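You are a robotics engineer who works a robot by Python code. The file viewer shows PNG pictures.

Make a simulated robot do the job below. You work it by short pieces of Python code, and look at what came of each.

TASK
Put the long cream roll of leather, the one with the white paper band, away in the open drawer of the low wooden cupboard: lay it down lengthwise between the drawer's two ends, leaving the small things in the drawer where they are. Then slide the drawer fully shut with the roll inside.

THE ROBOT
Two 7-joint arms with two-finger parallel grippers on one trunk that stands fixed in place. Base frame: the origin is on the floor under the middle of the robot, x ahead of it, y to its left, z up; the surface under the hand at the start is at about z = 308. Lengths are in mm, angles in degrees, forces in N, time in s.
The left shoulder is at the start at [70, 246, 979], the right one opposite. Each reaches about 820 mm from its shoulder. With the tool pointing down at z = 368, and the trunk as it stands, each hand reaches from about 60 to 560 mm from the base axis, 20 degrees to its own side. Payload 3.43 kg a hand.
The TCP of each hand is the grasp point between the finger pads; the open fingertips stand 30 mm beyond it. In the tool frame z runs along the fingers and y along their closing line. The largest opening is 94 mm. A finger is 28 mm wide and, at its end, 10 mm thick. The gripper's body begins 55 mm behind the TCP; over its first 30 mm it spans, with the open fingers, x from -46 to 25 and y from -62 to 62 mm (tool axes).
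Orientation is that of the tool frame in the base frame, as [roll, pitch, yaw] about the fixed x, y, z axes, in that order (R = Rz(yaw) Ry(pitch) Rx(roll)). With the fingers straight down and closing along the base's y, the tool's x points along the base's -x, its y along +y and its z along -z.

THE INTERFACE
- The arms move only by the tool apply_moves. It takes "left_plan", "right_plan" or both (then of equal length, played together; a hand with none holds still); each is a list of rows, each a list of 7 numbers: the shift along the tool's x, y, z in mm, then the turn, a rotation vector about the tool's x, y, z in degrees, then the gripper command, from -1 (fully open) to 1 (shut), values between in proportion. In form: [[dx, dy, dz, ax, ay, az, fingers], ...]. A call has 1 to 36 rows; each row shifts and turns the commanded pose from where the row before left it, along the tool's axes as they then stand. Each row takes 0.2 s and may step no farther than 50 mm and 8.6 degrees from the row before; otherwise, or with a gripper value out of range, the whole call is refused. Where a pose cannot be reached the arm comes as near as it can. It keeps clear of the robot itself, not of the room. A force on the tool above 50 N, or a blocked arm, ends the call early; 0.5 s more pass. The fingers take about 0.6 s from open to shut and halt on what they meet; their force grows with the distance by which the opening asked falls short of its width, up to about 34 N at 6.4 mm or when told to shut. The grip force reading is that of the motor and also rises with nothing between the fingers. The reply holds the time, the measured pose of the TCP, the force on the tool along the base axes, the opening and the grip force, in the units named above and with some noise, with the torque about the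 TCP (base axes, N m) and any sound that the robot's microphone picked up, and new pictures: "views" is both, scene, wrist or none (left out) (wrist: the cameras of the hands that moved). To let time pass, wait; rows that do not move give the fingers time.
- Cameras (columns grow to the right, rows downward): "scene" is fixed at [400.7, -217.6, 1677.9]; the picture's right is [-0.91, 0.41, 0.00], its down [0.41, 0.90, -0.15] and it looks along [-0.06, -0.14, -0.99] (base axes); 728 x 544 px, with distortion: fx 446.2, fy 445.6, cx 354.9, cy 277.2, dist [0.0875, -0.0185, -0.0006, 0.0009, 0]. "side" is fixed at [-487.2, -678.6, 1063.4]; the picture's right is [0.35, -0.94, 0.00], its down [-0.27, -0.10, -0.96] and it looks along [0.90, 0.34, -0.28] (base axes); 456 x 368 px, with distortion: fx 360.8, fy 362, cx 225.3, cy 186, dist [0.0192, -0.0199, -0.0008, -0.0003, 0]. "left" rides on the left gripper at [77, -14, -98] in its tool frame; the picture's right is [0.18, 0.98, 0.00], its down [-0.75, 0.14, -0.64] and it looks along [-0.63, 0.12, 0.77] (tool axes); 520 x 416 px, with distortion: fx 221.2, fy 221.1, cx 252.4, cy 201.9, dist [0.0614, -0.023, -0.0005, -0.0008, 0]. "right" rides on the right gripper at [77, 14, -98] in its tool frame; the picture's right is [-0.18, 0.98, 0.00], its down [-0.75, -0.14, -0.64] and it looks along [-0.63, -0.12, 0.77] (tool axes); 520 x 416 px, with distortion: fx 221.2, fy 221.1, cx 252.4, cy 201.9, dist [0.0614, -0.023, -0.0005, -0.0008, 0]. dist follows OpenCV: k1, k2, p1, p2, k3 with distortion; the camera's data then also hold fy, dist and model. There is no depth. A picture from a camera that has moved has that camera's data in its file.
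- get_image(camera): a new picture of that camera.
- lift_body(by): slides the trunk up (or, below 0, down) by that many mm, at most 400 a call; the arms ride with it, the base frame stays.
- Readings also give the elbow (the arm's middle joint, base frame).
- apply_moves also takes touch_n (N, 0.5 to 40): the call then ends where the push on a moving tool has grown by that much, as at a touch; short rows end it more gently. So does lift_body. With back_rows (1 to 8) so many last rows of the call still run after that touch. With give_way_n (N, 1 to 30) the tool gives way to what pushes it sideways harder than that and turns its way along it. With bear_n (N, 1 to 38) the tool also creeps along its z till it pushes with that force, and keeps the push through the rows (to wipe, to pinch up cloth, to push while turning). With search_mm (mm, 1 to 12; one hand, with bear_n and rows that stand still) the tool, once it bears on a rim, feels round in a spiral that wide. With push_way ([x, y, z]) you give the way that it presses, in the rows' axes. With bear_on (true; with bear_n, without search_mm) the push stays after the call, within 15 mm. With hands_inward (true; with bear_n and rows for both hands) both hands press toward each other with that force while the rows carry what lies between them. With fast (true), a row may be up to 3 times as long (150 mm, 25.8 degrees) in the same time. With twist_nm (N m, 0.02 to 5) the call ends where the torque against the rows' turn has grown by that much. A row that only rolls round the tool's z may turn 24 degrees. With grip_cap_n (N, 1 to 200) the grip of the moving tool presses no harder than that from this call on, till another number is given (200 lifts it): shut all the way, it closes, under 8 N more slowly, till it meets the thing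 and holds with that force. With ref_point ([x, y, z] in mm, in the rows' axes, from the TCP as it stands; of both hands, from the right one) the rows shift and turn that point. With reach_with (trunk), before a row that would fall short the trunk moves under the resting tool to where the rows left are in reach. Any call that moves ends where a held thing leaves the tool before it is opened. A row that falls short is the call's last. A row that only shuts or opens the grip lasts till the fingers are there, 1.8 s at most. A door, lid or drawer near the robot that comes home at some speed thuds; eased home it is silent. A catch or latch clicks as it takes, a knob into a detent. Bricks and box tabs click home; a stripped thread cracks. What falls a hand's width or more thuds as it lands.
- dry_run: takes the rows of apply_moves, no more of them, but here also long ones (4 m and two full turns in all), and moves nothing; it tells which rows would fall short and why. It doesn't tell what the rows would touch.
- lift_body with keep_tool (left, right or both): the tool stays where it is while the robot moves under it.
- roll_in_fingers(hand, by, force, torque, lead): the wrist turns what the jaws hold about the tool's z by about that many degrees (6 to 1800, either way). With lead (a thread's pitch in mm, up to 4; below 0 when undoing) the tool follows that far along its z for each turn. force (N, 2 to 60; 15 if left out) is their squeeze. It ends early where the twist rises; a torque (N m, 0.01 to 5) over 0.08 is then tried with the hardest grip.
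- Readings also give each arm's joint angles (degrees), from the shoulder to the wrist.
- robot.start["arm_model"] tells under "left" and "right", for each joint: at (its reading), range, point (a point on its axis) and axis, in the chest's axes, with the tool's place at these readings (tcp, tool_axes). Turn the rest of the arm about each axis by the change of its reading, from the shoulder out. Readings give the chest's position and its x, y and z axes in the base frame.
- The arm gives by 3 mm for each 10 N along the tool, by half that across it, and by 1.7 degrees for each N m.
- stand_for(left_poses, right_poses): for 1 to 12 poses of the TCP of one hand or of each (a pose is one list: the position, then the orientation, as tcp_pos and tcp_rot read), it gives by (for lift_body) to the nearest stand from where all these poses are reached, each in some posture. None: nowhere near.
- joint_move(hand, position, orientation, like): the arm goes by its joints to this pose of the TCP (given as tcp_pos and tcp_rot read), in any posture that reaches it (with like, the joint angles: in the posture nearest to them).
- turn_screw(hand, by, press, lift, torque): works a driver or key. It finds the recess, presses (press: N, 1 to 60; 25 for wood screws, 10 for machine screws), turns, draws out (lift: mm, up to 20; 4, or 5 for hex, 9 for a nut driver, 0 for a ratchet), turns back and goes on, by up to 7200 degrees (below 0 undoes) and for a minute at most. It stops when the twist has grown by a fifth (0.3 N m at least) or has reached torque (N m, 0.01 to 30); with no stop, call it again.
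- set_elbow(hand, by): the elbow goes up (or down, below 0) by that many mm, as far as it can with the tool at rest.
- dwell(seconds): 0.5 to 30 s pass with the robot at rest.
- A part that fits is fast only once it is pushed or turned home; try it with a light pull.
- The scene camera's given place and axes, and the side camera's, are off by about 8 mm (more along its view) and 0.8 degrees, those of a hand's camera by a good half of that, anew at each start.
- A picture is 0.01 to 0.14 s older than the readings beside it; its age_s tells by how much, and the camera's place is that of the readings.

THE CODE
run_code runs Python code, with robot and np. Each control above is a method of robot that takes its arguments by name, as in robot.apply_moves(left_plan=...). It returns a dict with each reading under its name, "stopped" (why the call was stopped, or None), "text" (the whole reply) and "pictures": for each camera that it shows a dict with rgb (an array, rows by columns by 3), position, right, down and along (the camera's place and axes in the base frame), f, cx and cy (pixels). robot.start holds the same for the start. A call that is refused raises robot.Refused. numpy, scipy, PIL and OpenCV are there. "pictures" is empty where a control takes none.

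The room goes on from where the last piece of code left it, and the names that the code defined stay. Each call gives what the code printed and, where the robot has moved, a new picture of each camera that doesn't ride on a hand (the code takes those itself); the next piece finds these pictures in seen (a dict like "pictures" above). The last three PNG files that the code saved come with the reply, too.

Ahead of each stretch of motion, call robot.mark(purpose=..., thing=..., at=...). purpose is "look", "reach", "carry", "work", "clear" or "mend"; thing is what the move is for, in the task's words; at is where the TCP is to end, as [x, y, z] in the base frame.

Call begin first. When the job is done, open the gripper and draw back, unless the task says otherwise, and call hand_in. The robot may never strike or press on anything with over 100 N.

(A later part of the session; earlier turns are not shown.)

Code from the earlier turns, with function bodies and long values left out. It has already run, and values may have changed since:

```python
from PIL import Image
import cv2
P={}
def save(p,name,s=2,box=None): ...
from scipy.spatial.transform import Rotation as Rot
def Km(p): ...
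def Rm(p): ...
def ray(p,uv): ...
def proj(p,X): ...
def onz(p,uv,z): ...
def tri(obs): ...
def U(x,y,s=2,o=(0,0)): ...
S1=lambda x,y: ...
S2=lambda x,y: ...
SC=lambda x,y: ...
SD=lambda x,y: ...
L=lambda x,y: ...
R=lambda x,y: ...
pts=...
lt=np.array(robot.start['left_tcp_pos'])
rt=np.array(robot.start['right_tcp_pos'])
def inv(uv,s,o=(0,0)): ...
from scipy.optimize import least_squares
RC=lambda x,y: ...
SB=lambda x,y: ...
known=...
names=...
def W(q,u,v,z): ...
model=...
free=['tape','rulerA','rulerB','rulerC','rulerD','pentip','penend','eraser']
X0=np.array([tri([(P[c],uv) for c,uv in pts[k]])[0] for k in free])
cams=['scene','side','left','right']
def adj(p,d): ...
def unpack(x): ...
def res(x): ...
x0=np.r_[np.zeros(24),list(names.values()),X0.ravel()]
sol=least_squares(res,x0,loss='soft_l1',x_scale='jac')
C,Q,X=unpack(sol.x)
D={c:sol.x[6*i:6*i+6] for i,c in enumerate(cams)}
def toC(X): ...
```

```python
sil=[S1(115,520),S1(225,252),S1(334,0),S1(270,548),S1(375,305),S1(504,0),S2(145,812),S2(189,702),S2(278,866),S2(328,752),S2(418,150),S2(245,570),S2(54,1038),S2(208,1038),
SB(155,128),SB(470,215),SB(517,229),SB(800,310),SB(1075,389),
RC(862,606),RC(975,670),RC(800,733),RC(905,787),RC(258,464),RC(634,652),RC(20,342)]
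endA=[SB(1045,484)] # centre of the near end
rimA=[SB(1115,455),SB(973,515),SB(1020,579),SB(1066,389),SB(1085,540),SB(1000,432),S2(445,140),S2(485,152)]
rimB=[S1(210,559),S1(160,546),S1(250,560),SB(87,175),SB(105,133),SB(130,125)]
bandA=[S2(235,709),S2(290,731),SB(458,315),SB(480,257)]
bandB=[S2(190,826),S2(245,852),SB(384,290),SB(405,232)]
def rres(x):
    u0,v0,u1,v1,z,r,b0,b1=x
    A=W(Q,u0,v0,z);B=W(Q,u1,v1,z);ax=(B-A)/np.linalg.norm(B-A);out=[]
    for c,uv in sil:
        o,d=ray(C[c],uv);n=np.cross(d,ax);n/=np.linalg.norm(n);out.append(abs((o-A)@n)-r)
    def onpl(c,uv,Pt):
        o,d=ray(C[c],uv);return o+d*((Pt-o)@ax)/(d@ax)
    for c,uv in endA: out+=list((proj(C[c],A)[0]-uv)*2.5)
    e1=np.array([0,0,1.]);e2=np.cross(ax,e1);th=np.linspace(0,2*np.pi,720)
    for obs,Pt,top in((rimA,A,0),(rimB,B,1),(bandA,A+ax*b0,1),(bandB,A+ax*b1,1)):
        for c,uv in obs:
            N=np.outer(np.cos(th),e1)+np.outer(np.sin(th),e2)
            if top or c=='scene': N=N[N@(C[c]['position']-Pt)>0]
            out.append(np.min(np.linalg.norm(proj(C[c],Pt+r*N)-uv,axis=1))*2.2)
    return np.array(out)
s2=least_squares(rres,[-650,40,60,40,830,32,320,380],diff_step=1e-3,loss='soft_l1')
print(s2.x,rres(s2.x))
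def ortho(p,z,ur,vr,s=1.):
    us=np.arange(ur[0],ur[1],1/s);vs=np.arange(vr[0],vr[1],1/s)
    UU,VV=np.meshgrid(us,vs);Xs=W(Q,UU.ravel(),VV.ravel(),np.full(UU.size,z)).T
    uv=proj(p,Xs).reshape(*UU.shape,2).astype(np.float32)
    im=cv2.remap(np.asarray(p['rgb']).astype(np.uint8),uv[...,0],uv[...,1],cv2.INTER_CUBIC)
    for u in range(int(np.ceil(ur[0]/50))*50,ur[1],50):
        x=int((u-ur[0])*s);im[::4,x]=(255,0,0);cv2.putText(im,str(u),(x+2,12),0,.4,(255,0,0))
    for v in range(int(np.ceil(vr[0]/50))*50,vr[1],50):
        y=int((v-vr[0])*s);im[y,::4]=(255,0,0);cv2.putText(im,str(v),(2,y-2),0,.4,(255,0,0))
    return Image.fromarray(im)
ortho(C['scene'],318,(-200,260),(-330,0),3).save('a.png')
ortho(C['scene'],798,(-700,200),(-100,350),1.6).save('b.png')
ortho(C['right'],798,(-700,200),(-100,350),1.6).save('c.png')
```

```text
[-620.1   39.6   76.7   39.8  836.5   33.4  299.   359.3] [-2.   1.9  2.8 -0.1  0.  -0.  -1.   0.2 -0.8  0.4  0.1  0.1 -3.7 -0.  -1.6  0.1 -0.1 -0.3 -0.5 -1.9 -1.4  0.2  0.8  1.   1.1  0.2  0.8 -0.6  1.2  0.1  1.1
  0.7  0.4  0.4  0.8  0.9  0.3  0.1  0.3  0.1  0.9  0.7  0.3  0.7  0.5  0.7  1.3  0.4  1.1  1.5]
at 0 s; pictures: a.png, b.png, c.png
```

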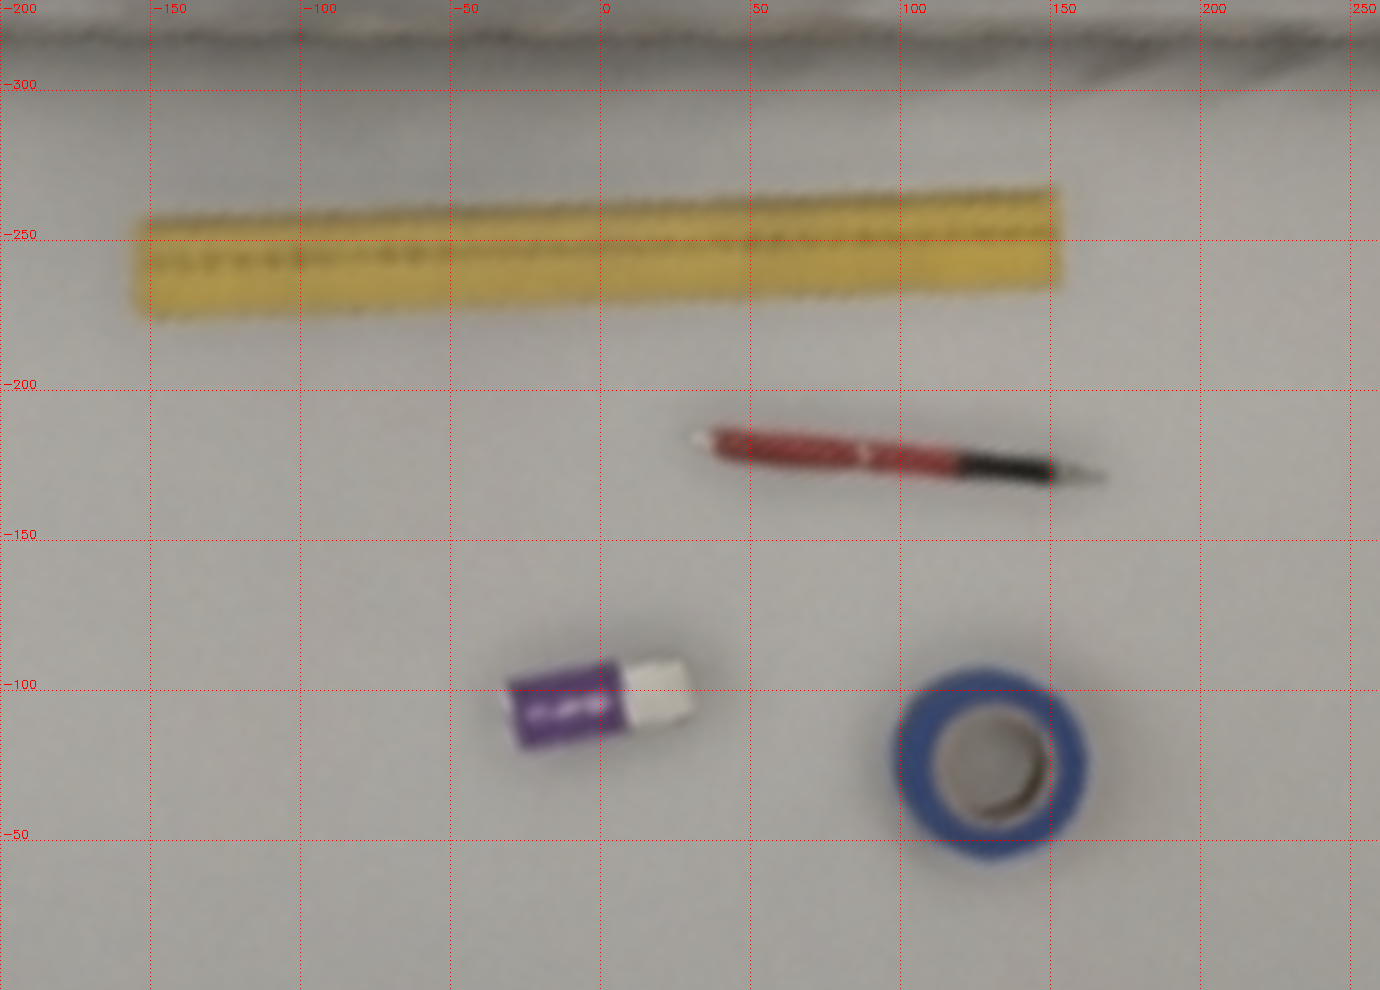

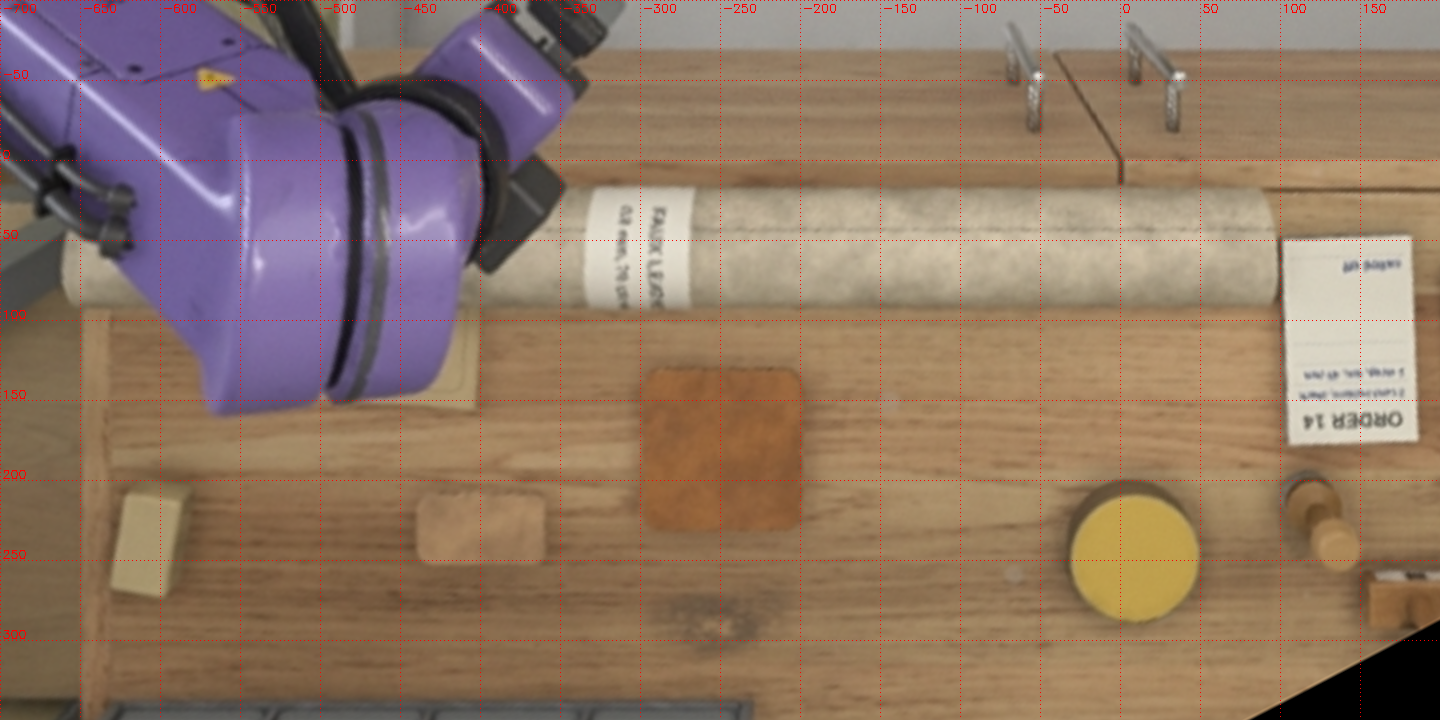

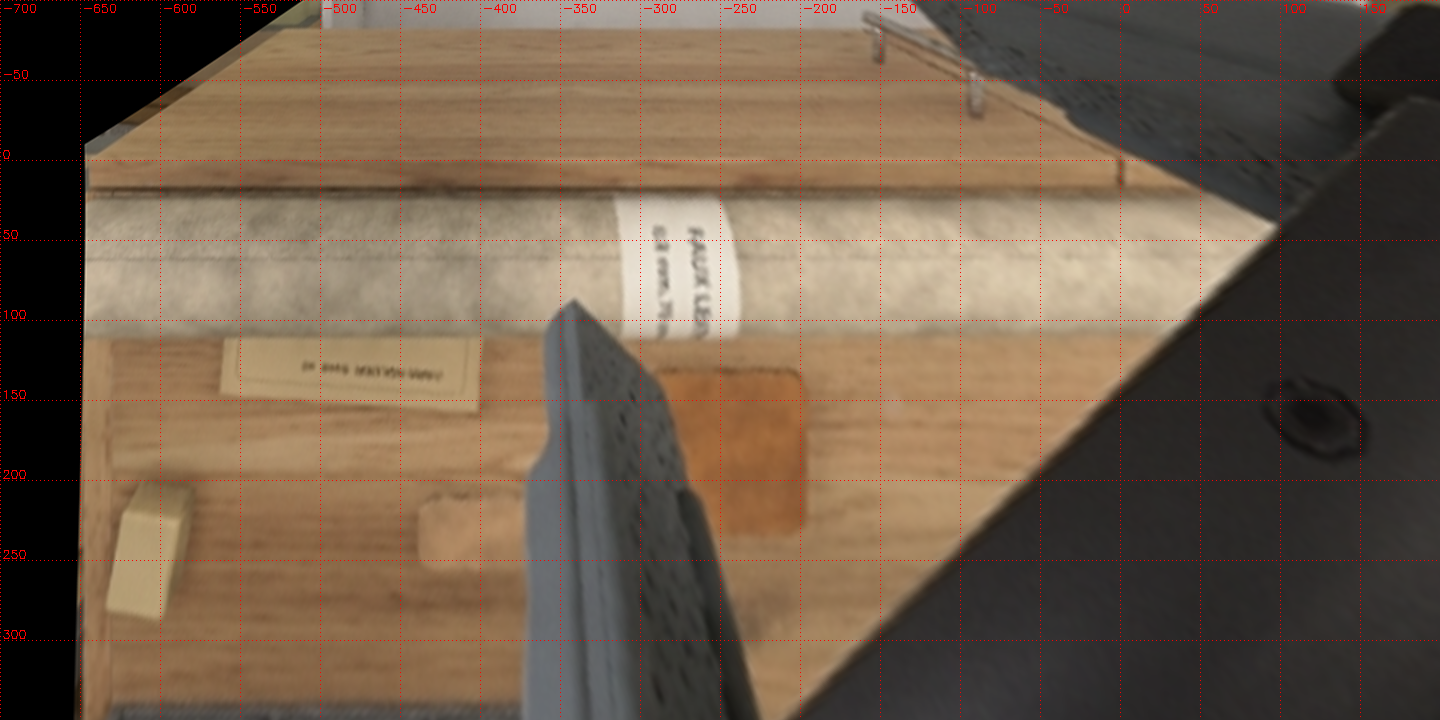

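```python
a=np.radians(Q['yaw']); eu=np.array([np.cos(a),np.sin(a),0]); ev=np.array([np.sin(a),-np.cos(a),0]); ez=np.array([0,0,1.])
Wc=lambda u,v,z: W(Q,u,v,z)
def RPY(r): return Rot.from_euler('xyz',r,degrees=True)
def frame(x,z):
    x=np.array(x,float);z=np.array(z,float);return Rot.from_matrix(np.c_[x,np.cross(z,x),z])
Rg=frame(-eu,-ez)
def pose(p,Rr): return list(map(float,p))+list(map(float,Rr.as_euler('xyz',degrees=True)))
def rows_from(p0,R0,seq):
    out=[];p=np.array(p0,float);Rc=R0
    for pn,Rn,g in seq:
        d=Rc.inv().apply(pn-p);w=(Rc.inv()*Rn).as_rotvec(degrees=True)
        out.append([*map(float,d),*map(float,w),float(g)]);p=np.array(pn,float);Rc=Rn
    return out
def bez(ctrl,t):
    c=[np.array(x,float) for x in ctrl]
    while len(c)>1: c=[(1-t)*x+t*y for x,y in zip(c,c[1:])]
    return c[0]
def ease(t): return .5-.5*np.cos(np.pi*np.clip(t,0,1))
def path(ctrl,R0,R1,n,g0,g1=None,rspan=(0,1),gspan=(0,1)):
    if g1 is None: g1=g0
    ts=np.linspace(0,1,400);ps=np.array([bez(ctrl,t) for t in ts]);s=np.r_[0,np.cumsum(np.linalg.norm(np.diff(ps,axis=0),axis=1))];s/=max(s[-1],1e-9)
    w=(R0.inv()*R1).as_rotvec();seq=[]
    for i in range(1,n+1):
        t=i/n
        seq.append((bez(ctrl,np.interp(ease(t),s,ts)),R0*Rot.from_rotvec(w*ease((t-rspan[0])/(rspan[1]-rspan[0]))),g0+(g1-g0)*np.clip((t-gspan[0])/(gspan[1]-gspan[0]),0,1)))
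    return seq
def cur(r,h='right'): return np.array(r[h+'_tcp_pos'],float),RPY(r[h+'_tcp_rot'])
def Rh(t): 
    t=np.radians(t); return frame(-eu,ev*np.cos(t)-ez*np.sin(t))
G=Wc(-271.5,40,841); PL=Wc(-240,-144,350)
print(G,PL)
print(robot.stand_for(right_poses=[pose(G,Rg),pose(G+[0,0,85],Rg),pose(PL,Rg)])['text'])
for t in (30,45):
    z=Rh(t).apply([0,0,1])
    print(t,robot.stand_for(right_poses=[pose(PL,Rg),pose(Wc(0,-385.6,385.5)-12*z,Rh(t)),pose(Wc(0,-30,385.5)-12*z,Rh(t))])['text'])
last=robot.start
p0,R0=cur(last)
pre=G+[0,0,85]
seq=path([p0,pre+[0,0,110]-ev*15,pre],R0,Rg,11,-1)
rows=rows_from(p0,R0,seq);print(np.array(rows))
print(robot.dry_run(right_plan=rows+[[0,0,85,0,0,0,-1]])['text'])
```

```text
[ 537.1 -499.4  841. ] [ 428.8 -347.4  350. ]
by: -100.0
30 by: -400.0
45 by: -400.0
[[ -4.1  -2.2   1.7   0.    0.   -0.9  -1. ]
 [-11.9  -6.5   5.2   0.    0.   -2.7  -1. ]
 [-17.9 -10.9   9.1   0.    0.   -4.2  -1. ]
 [-21.1 -15.2  13.6   0.    0.   -5.4  -1. ]
 [-20.9 -18.5  18.4   0.    0.   -6.2  -1. ]
 [-17.4 -19.5  23.    0.    0.   -6.4  -1. ]
 [-11.8 -17.2  26.1   0.    0.   -6.2  -1. ]
 [ -6.1 -12.2  25.9   0.    0.   -5.4  -1. ]
 [ -2.3  -6.8  21.7   0.    0.   -4.2  -1. ]
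 [ -0.5  -2.9  14.2   0.    0.   -2.7  -1. ]
 [ -0.   -0.7   4.9   0.    0.   -0.9  -1. ]]
every row is in reach
at 0 s; pictures: scene, side
```

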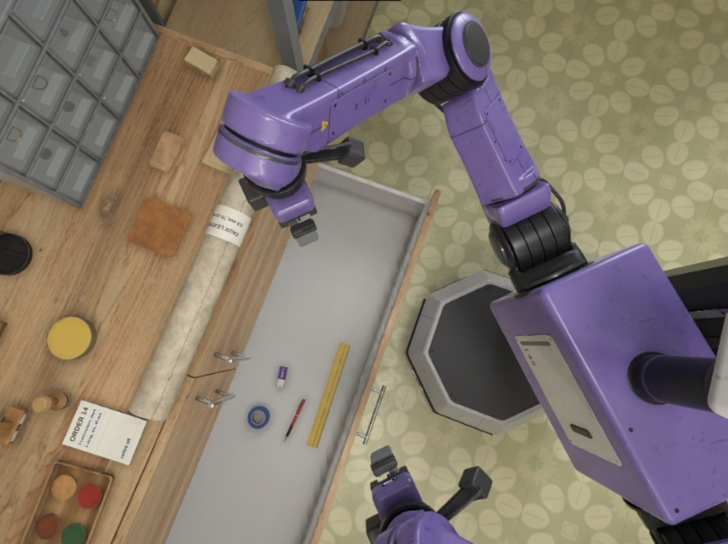

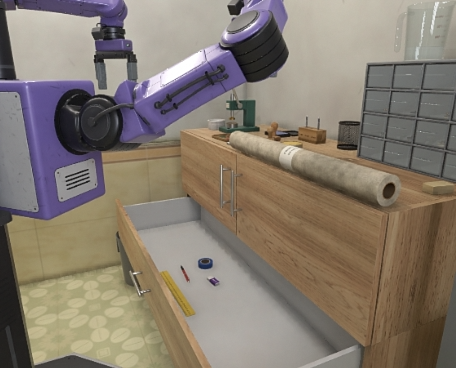

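```python
robot.mark(purpose="reach",thing="long cream roll of leather",at=G.tolist())
last=robot.apply_moves(right_plan=rows,views="both");print(last['text'])
def cam(r,c): return adj(r['pictures'][c],D[c])
def overlay(p,lines,name,s=2,box=None):
    im=np.asarray(p['rgb']).astype(np.uint8);o=(0,0)
    if box: im=im[box[1]:box[3],box[0]:box[2]];o=box[:2]
    im=cv2.resize(im,None,fx=s,fy=s,interpolation=cv2.INTER_CUBIC)
    for Ls in lines:
        Ls=np.array(Ls);c=(Ls-p['position'])@Rm(p).T;ok=(c[:,2]>10)&(np.hypot(c[:,0],c[:,1])<1.6*c[:,2])
        if ok.sum()==0: continue
        for q in inv(proj(p,Ls[ok]),s,o): cv2.circle(im,(int(round(q[0])),int(round(q[1]))),1,(255,0,0),-1)
    Image.fromarray(im).save(name)
def roll_lines(p,A,B,r=33.4):
    ax=(B-A)/np.linalg.norm(B-A);d=p['position']-A;d=d-ax*(d@ax);dist=np.linalg.norm(d);e1=d/dist;e2=np.cross(ax,e1);c=r/dist;s=np.sqrt(1-c*c)
    Ls=[np.linspace(A,B,150)+r*(c*e1+sg*s*e2) for sg in(1,-1)]
    th=np.linspace(-1,1,30)*np.arccos(c)
    for Pt in(A,B,A+ax*299,A+ax*359.3): Ls.append(Pt+r*(np.outer(np.cos(th),e1)+np.outer(np.sin(th),e2)))
    return Ls
A0=Wc(-620.1,39.6,836.5);B0=Wc(76.7,39.8,836.5)
r_pre=last
p=cam(last,'right');overlay(p,roll_lines(p,A0,B0),'a.png',2.5)
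p=cam(last,'scene');overlay(p,roll_lines(p,A0,B0),'b.png',2.5,(50,0,500,460))
print(toC(cur(last)[0]))
```

```text
t: 2.7
left_tcp_pos: [423.8, -3.3, 1055.6]
left_tcp_rot: [-180.0, 0.1, 180.0]
left_contact_force: [0.4, -0.5, -0.2]
left_ft_torque: [0.0, 0.02, 0.02]
left_width: 94.0
left_gripper_force: 0.1
left_joint angles: [160.2, 2.4, 47.4, 83.0, 15.8, -102.6, 78.7]
left_elbow: [187.3, 236.5, 1246.1]
right_tcp_pos: [538.1, -499.9, 927.1]
right_tcp_rot: [179.9, -0.1, -134.9]
right_contact_force: [0.5, -0.5, -0.5]
right_ft_torque: [-0.04, 0.03, 0.0]
right_width: 93.9
right_gripper_force: 0.2
right_joint angles: [128.5, 61.4, 56.3, 68.8, 64.5, 120.4, 96.7]
right_elbow: [205.3, -488.8, 1067.0]
right joints allow a turn about the tool's z of: [80.0, -270.0]
trunk travel left (down, up): [-559.0, 281.0]
chest position: [1.1, -0.9, 978.7]
chest axes: [[1.0, 0.0, -0.0001], [0.0, 1.0, 0.0002], [0.0001, -0.0002, 1.0]]
[-271.2   41.   927.1]
at 3 s; pictures: scene, side, a.png, b.png
```

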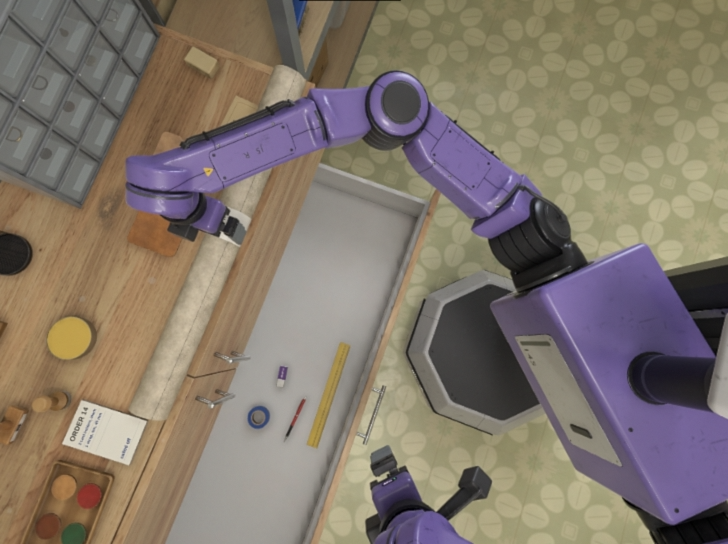

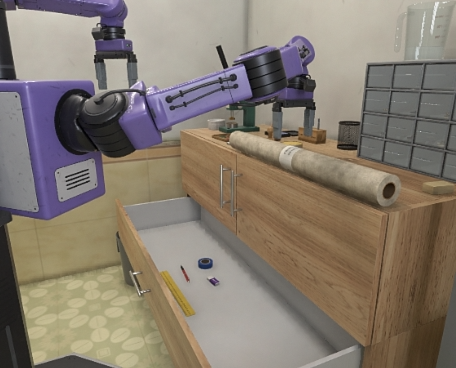

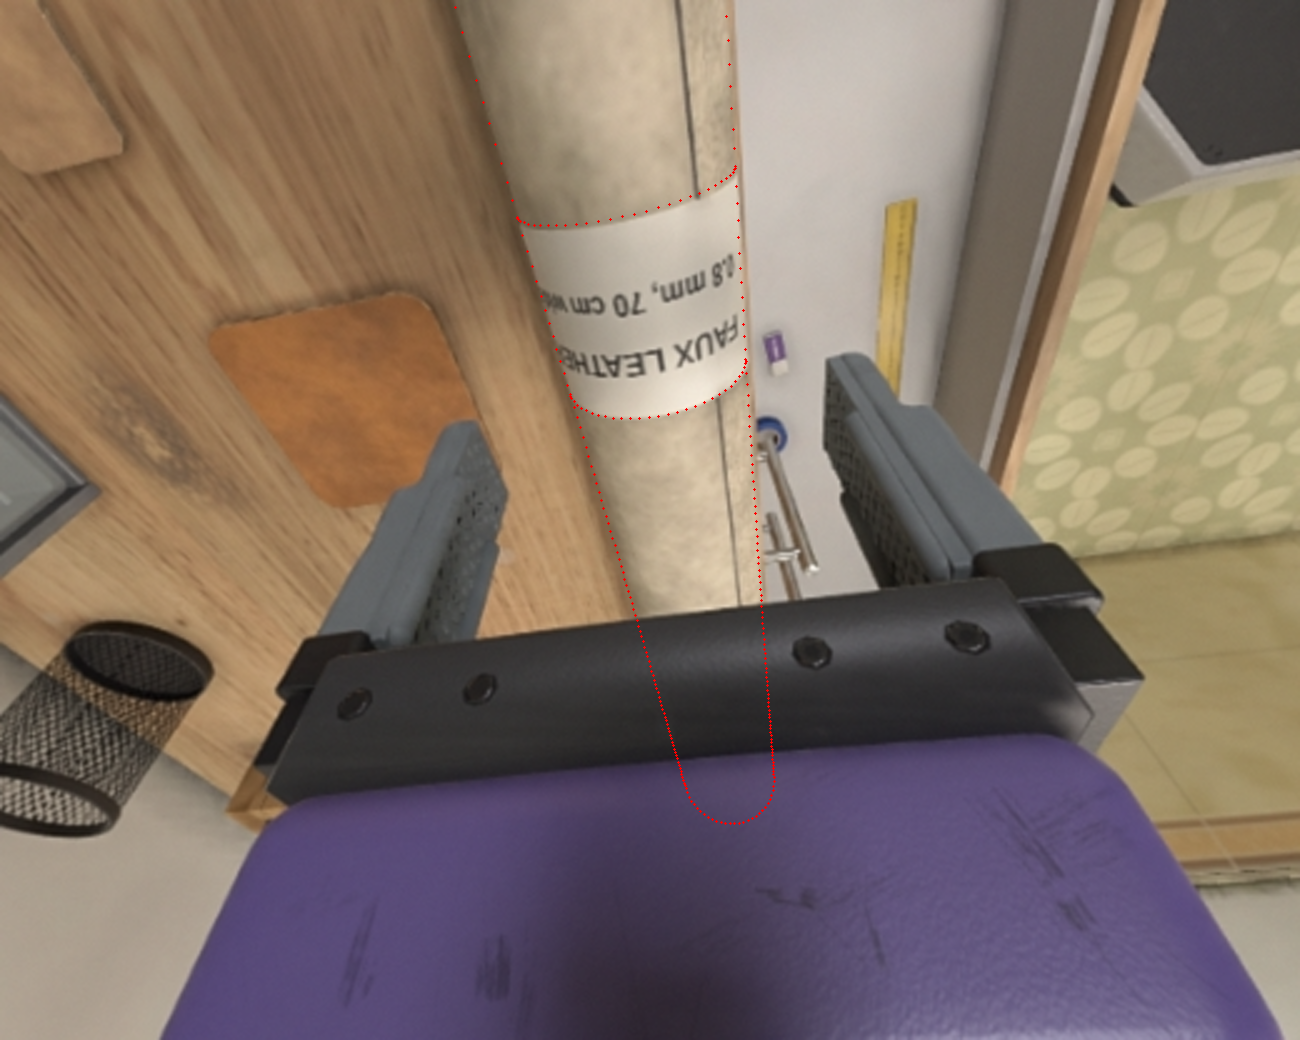

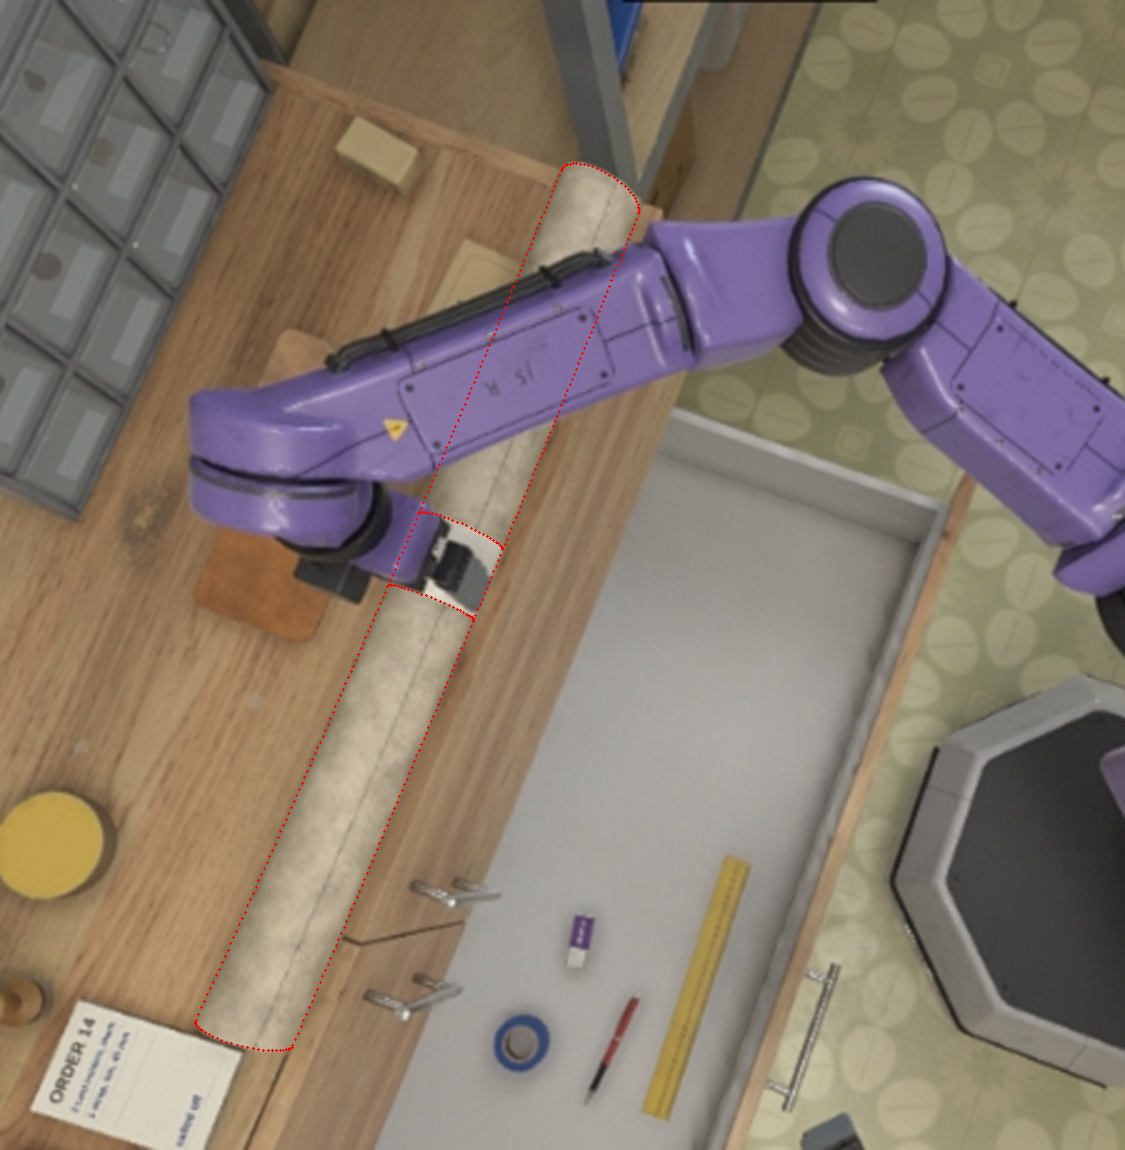

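```python
G=Wc(-271.5,40,840)
p0,R0=cur(last)
rows=rows_from(p0,Rg,path([p0,G],Rg,Rg,6,-1))+[[0,0,0,0,0,0,1]]
last=robot.apply_moves(right_plan=rows,views="wrist");print(last['text']);print(toC(cur(last)[0]))
p=cam(last,'right');overlay(p,roll_lines(p,A0,B0),'a.png',2)
r_grip=last
```

```text
t: 5.2
left_tcp_pos: [423.4, -3.6, 1055.6]
left_tcp_rot: [-180.0, 0.1, 180.0]
left_contact_force: [0.1, 0.0, -0.4]
left_ft_torque: [0.01, 0.02, 0.01]
left_width: 94.0
left_gripper_force: 0.0
left_joint angles: [160.2, 2.4, 47.4, 83.0, 15.8, -102.6, 78.7]
left_elbow: [187.3, 236.5, 1246.1]
right_tcp_pos: [536.3, -500.3, 838.7]
right_tcp_rot: [-180.0, -0.3, -135.0]
right_contact_force: [-1.1, -2.2, 1.6]
right_ft_torque: [0.0, 0.04, 0.0]
right_width: 71.1
right_gripper_force: 34.1
right_joint angles: [118.9, 65.8, 58.1, 74.4, 68.0, 107.3, 105.9]
right_elbow: [201.6, -498.5, 1031.6]
right joints allow a turn about the tool's z of: [70.0, -280.0]
trunk travel left (down, up): [-559.0, 281.0]
chest position: [0.8, -1.1, 978.7]
chest axes: [[1.0, -0.0003, 0.0002], [0.0003, 1.0, 0.0004], [-0.0002, -0.0004, 1.0]]
[-272.7   40.   838.7]
at 5 s; pictures: scene, side, a.png
```

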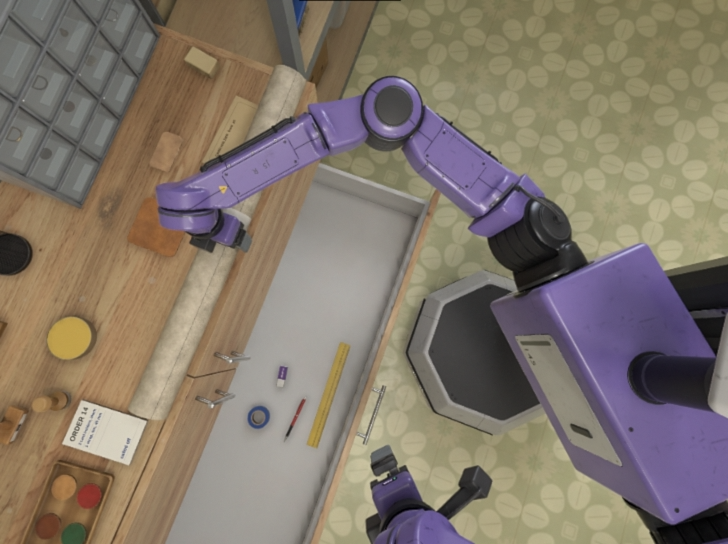

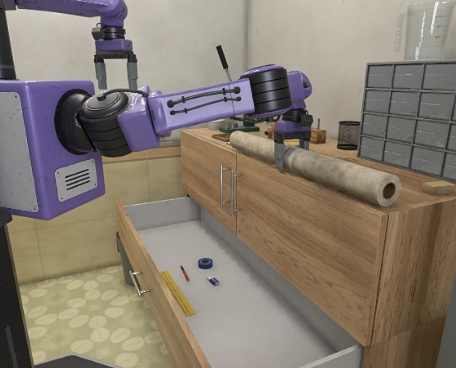

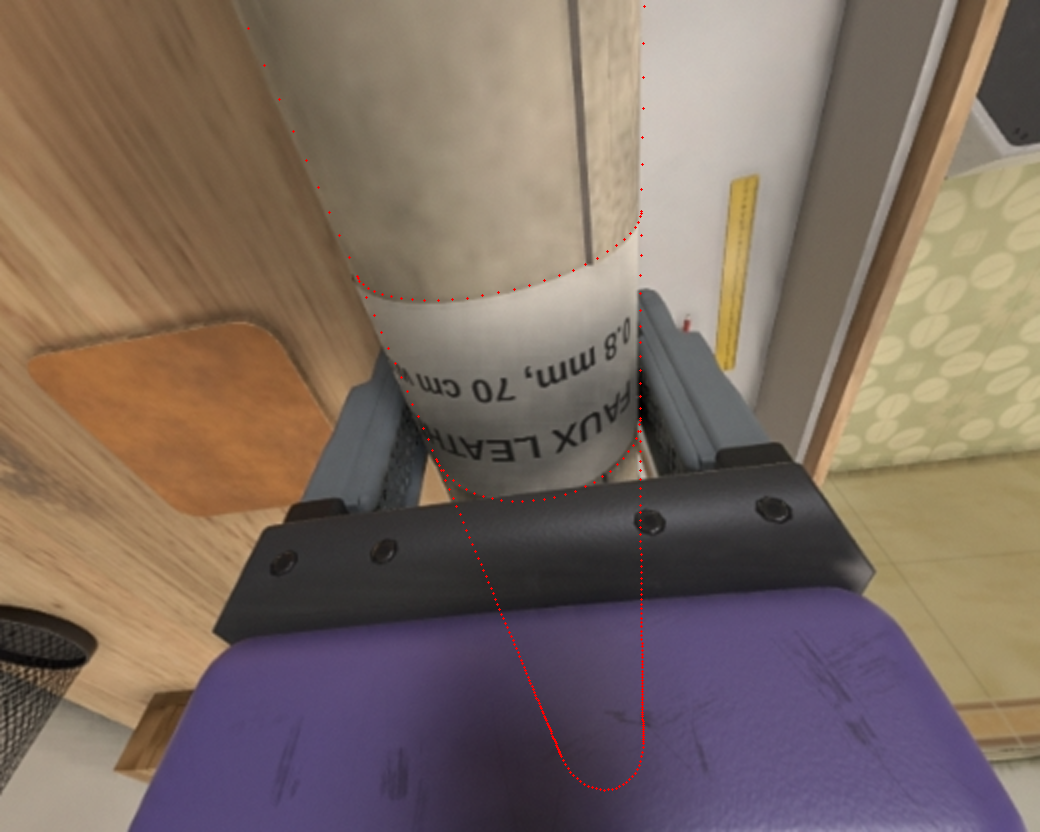

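```python
PL=Wc(-240,-144,349)
robot.mark(purpose="carry",thing="long cream roll of leather",at=PL.tolist())
p0,R0=cur(last)
rows=rows_from(p0,Rg,path([p0,p0+[0,0,50]],Rg,Rg,5,1))
last=robot.apply_moves(right_plan=rows,views="both");print(last['text']);print(toC(cur(last)[0]))
def held(r):
    pg,Rgg=cur(r_grip);pn,Rn=cur(r);T=lambda X:pn+Rn.apply(Rgg.inv().apply(X-pg));return T(A0),T(B0)
p=cam(last,'right');overlay(p,roll_lines(p,*held(last)),'a.png',2)
p=cam(last,'side');overlay(p,roll_lines(p,*held(last)),'b.png',5,(200,80,440,240))
```

```text
t: 7.3
left_tcp_pos: [424.6, -4.3, 1055.0]
left_tcp_rot: [179.9, 0.0, 180.0]
left_contact_force: [0.1, 0.2, 0.3]
left_ft_torque: [0.0, -0.02, 0.01]
left_width: 94.0
left_gripper_force: 0.0
left_joint angles: [160.2, 2.4, 47.4, 83.0, 15.9, -102.7, 78.7]
left_elbow: [187.3, 236.5, 1246.1]
right_tcp_pos: [536.9, -499.0, 890.1]
right_tcp_rot: [179.9, 0.1, -134.9]
right_contact_force: [0.4, -0.3, -8.0]
right_ft_torque: [0.04, 0.0, -0.02]
right_width: 71.1
right_gripper_force: 33.8
right_joint angles: [125.1, 64.0, 57.2, 72.5, 66.0, 114.9, 101.4]
right_elbow: [199.4, -495.9, 1049.2]
right joints allow a turn about the tool's z of: [70.0, -270.0]
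trunk travel left (down, up): [-559.0, 281.0]
chest position: [0.5, -1.3, 978.9]
chest axes: [[1.0, -0.0001, -0.0011], [0.0001, 1.0, 0.0012], [0.0011, -0.0012, 1.0]]
[-271.4   39.5  890.1]
Traceback (most recent call last):
  File "code10", line 10, in <module>
    p=cam(last,'side');overlay(p,roll_lines(p,*held(last)),'b.png',5,(200,80,440,240))
  File "code8", line 4, in cam
    def cam(r,c): return adj(r['pictures'][c],D[c])
                             ~~~~~~~~~~~~~^^^
KeyError: 'side'
at 7 s; pictures: scene, side, a.png
```

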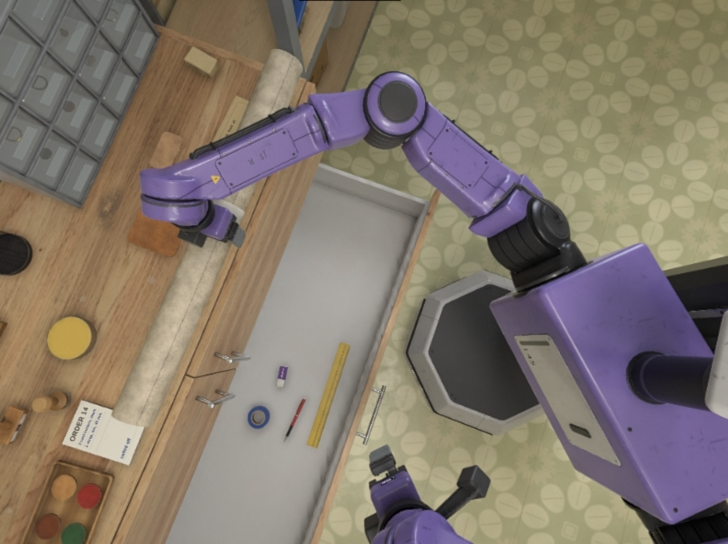

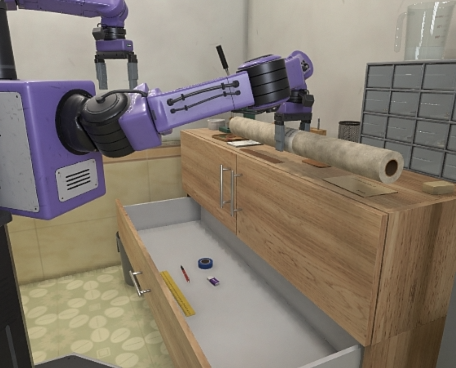

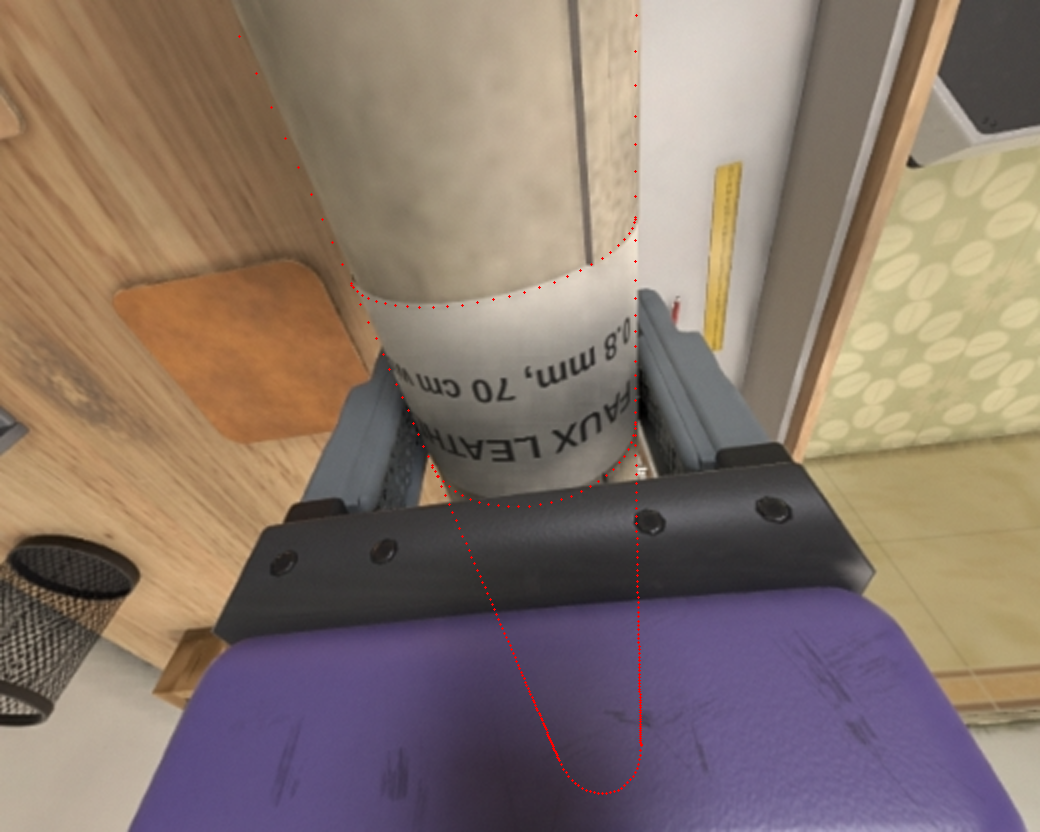

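```python
def Rhy(t,yw):
    t,yw=np.radians([t,yw]);z=np.cos(t)*(np.sin(yw)*eu+np.cos(yw)*ev)-np.sin(t)*ez
    x=-(eu-(eu@z)*z);return frame(x/np.linalg.norm(x),z)
p0,R0=cur(last)
for dz in (200,250,300):
  for t,yw in((35,30),(30,25)):
    Rk=Rhy(t,yw);z=Rk.apply([0,0,1]);o=np.array([0,0,dz])
    H=Wc(-10,-385.6,385.5)-14*z
    seq=[(Wc(-255,-150,880),Rg,1),(PL+o,Rg,1),(Wc(-230,-160,550)+o,Rg,1),(Wc(-100,-440,540)+o,Rk,1),(H-60*z+o,Rk,1),(H+o,Rk,1),(H+ev*360+o,Rk,1)]
    print(dz,t,yw,robot.dry_run(right_plan=rows_from(p0,Rg,seq))['text'])
```

```text
200 35 30 right hand would fall short: row 4, 5 (row 4: joint 4, 7 at its end (1 is at the shoulder); short by 182.0 mm and 33.0 degrees; another posture of the arm reaches the last pose; with reach_with the robot looks for a place from which the rows are in reach)
200 30 25 right hand would fall short: row 4, 5 (row 4: joint 4, 7 at its end (1 is at the shoulder); short by 182.0 mm and 37.0 degrees; another posture of the arm reaches the last pose; with reach_with the robot looks for a place from which the rows are in reach)
250 35 30 right hand would fall short: row 4, 5 (row 4: joint 4, 7 at its end (1 is at the shoulder); short by 190.0 mm and 35.0 degrees; another posture of the arm reaches the last pose; with reach_with the robot looks for a place from which the rows are in reach)
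250 30 25 right hand would fall short: row 4, 5 (row 4: joint 4, 7 at its end (1 is at the shoulder); short by 193.0 mm and 39.0 degrees; another posture of the arm reaches the last pose; with reach_with the robot looks for a place from which the rows are in reach)
300 35 30 right hand would fall short: row 4, 5 (row 4: joint 4, 7 at its end (1 is at the shoulder); short by 182.0 mm and 33.0 degrees; another posture of the arm reaches the last pose; with reach_with the robot looks for a place from which the rows are in reach)
300 30 25 right hand would fall short: row 4, 5 (row 4: joint 4, 7 at its end (1 is at the shoulder); short by 183.0 mm and 37.0 degrees; another posture of the arm reaches the last pose; with reach_with the robot looks for a place from which the rows are in reach)
at 7 s; pictures: scene, side
```

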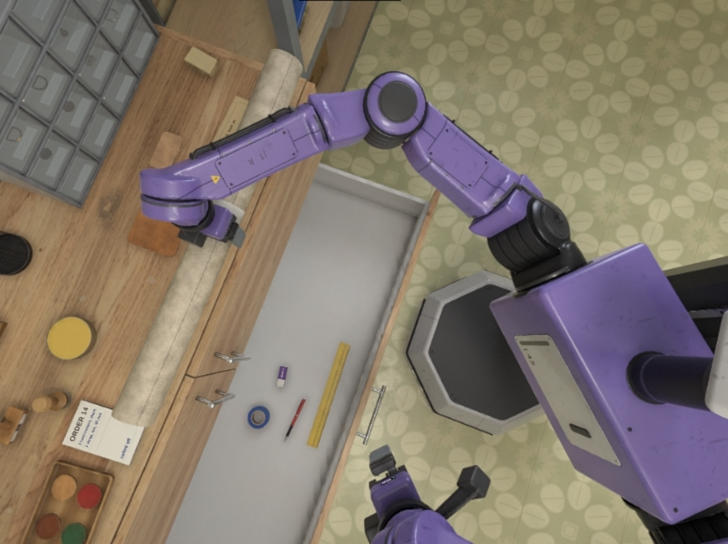

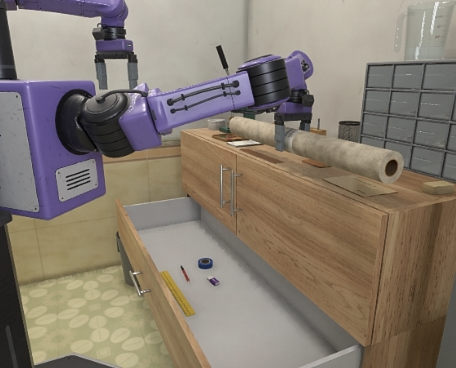

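```python
pl0,Rl0=cur(last,'left')
for dz in (300,400,450):
  for t,yw in((40,0),(30,0),(20,0)):
    Rk=Rhy(t,yw);z=Rk.apply([0,0,1]);o=np.array([0,0,dz])
    H=Wc(-10,-385.6,385.5)-14*z
    seq=[(H-50*z+o,Rk,-1),(H+o,Rk,-1),(H+ev*300+o,Rk,-1),(H+ev*348+o,Rk,-1),(H+ev*360+o,Rk,-1)]
    print(dz,t,yw,robot.dry_run(left_plan=rows_from(pl0,Rl0,seq))['text'])
```

```text
300 40 0 left hand would fall short: row 4, 5 (row 4: the arm would meet the robot's body; short by 26.0 mm and 0.0 degrees; no clear posture reaches the last pose from here; with reach_with the robot looks for a place from which the rows are in reach)
300 30 0 left hand would fall short: row 4, 5 (row 4: joint 2 at its end (1 is at the shoulder); short by 21.0 mm and 0.0 degrees; the last pose is in reach with the trunk moved by -150.0 mm; with reach_with the robot looks for a place from which the rows are in reach)
300 20 0 left hand would fall short: row 4, 5 (row 4: joint 2 at its end (1 is at the shoulder); short by 12.0 mm and 0.0 degrees; the last pose is in reach with the trunk moved by -100.0 mm; with reach_with the robot looks for a place from which the rows are in reach)
400 40 0 left hand would fall short: row 1, 4, 5 (row 1: joint 4 at its end (1 is at the shoulder); short by 13.0 mm and 4.0 degrees; no clear posture reaches the last pose from here; with reach_with the robot looks for a place from which the rows are in reach)
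400 30 0 left hand would fall short: row 1, 3 (row 1: joint 1, 4 at its end (1 is at the shoulder); short by 45.0 mm and 14.0 degrees; the last pose is in reach with the trunk moved by -50.0 mm; with reach_with the robot looks for a place from which the rows are in reach)
400 20 0 left hand would fall short: row 1, 5 (row 1: joint 1, 4 at its end (1 is at the shoulder); short by 70.0 mm and 22.0 degrees; another posture of the arm reaches the last pose; with reach_with the robot looks for a place from which the rows are in reach)
450 40 0 left hand would fall short: row 1, 4, 5 (row 1: joint 4, 7 at its end (1 is at the shoulder); short by 8.0 mm and 3.0 degrees; no clear posture reaches the last pose from here; with reach_with the robot looks for a place from which the rows are in reach)
450 30 0 left hand would fall short: row 1 (row 1: joint 4, 7 at its end (1 is at the shoulder); short by 34.0 mm and 13.0 degrees; another posture of the arm reaches the last pose; with reach_with the robot looks for a place from which the rows are in reach)
450 20 0 left hand would fall short: row 1, 2 (row 1: joint 4 at its end (1 is at the shoulder); short by 53.0 mm and 21.0 degrees; another posture of the arm reaches the last pose; with reach_with the robot looks for a place from which the rows are in reach)
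at 7 s; pictures: scene, side
```

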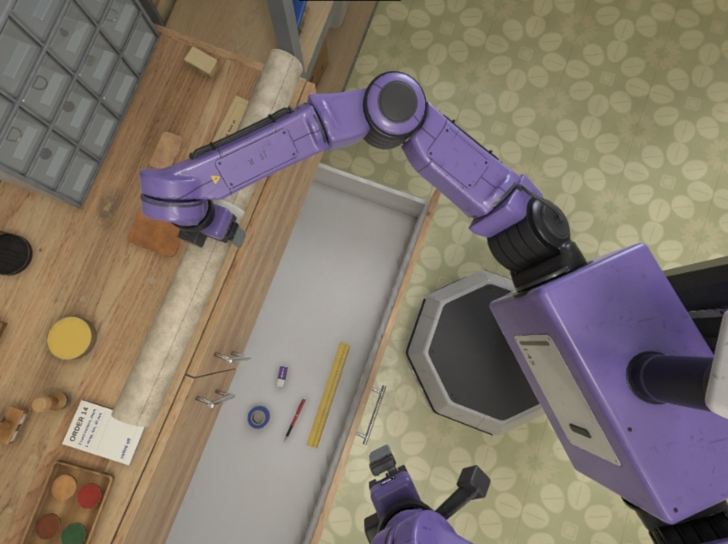

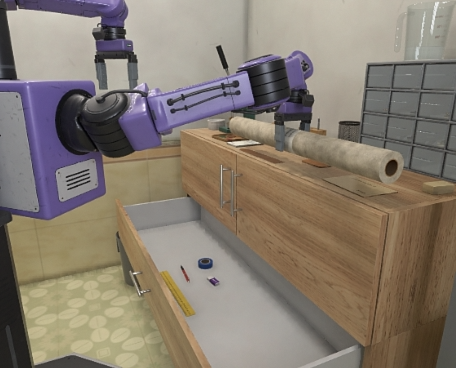

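```python
import itertools
def box(x,y,z): return np.array(list(itertools.product(x,y,z)),float)
TIP=box((-14,14),(-10,10),(30,)); BODY=np.r_[box((-46,25),(-62,62),(-55,-85)),box((-50,40),(-62,62),(-85,-135)),box((55,102),(-10,38),(-76,-125))]
def clear(Rk):
    t=(Rk.apply(TIP)@ev).max();b=max((Rk.apply(BODY)@ev).max(),Rk.apply([0,0,-190])@ev+80);return t,t-b
p0,R0=cur(last)
for dz in (200,):
 for name,(u,v,zz) in (('handle',(-20,-392,385)),('panel',(-130,-348,440))):
  for t,yw in((55,0),(45,0),(40,20)):
   for psi in (0,-45,-90,-180):
    Rk=Rhy(t,yw)*Rot.from_rotvec([0,0,psi],degrees=True);z=Rk.apply([0,0,1]);o=np.array([0,0,dz])
    Rmid=Rg*Rot.from_rotvec([0,0,psi*.4],degrees=True)
    H=Wc(u,v,zz)-30*z-8*ev
    seq=[(Wc(-255,-150,880),Rg,1),(PL+o,Rg,1),(Wc(-220,-190,540)+o,Rmid,1),(Wc(u-20,v-30,540)+o,Rk,1),(H-20*ev+o,Rk,1),(H+o,Rk,1),(H+ev*360+o,Rk,1)]
    print(dz,name,t,yw,psi,np.round(clear(Rk)),robot.dry_run(right_plan=rows_from(p0,Rg,seq))['text'][:150])
```

```text
200 handle 55 0 0 [25.  6.] every row is in reach
200 handle 55 0 -45 [31. 10.] every row is in reach
200 handle 55 0 -90 [ 29. -11.] every row is in reach
200 handle 55 0 -180 [25.  6.] every row is in reach
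200 handle 45 0 0 [28. 23.] every row is in reach
200 handle 45 0 -45 [33. 29.] every row is in reach
200 handle 45 0 -90 [31. 13.] every row is in reach
200 handle 45 0 -180 [28. 23.] every row is in reach
200 handle 40 20 0 [31. 24.] every row is in reach
200 handle 40 20 -45 [33. 23.] every row is in reach
200 handle 40 20 -90 [33. 12.] every row is in reach
200 handle 40 20 -180 [31. 20.] every row is in reach
200 panel 55 0 0 [25.  6.] every row is in reach
200 panel 55 0 -45 [31. 10.] every row is in reach
200 panel 55 0 -90 [ 29. -11.] every row is in reach
200 panel 55 0 -180 [25.  6.] every row is in reach
200 panel 45 0 0 [28. 23.] right hand would fall short: row 4, 5 (row 4: joint 6, 7 at its end (1 is at the shoulder); short by 8.0 mm and 2.0 degrees; another posture of the ar
200 panel 45 0 -45 [33. 29.] every row is in reach
200 panel 45 0 -90 [31. 13.] every row is in reach
200 panel 45 0 -180 [28. 23.] every row is in reach
200 panel 40 20 0 [31. 24.] right hand would fall short: row 4, 5 (row 4: joint 4, 7 at its end (1 is at the shoulder); short by 111.0 mm and 28.0 degrees; another posture of the
200 panel 40 20 -45 [33. 23.] right hand would fall short: row 4, 5 (row 4: joint 4 at its end (1 is at the shoulder); short by 100.0 mm and 30.0 degrees; another posture of the ar
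200 panel 40 20 -90 [33. 12.] right hand would fall short: row 4 (row 4: joint 4 at its end (1 is at the shoulder); short by 80.0 mm and 31.0 degrees; another posture of the arm re
200 panel 40 20 -180 [31. 20.] every row is in reach
at 7 s; pictures: scene, side
```

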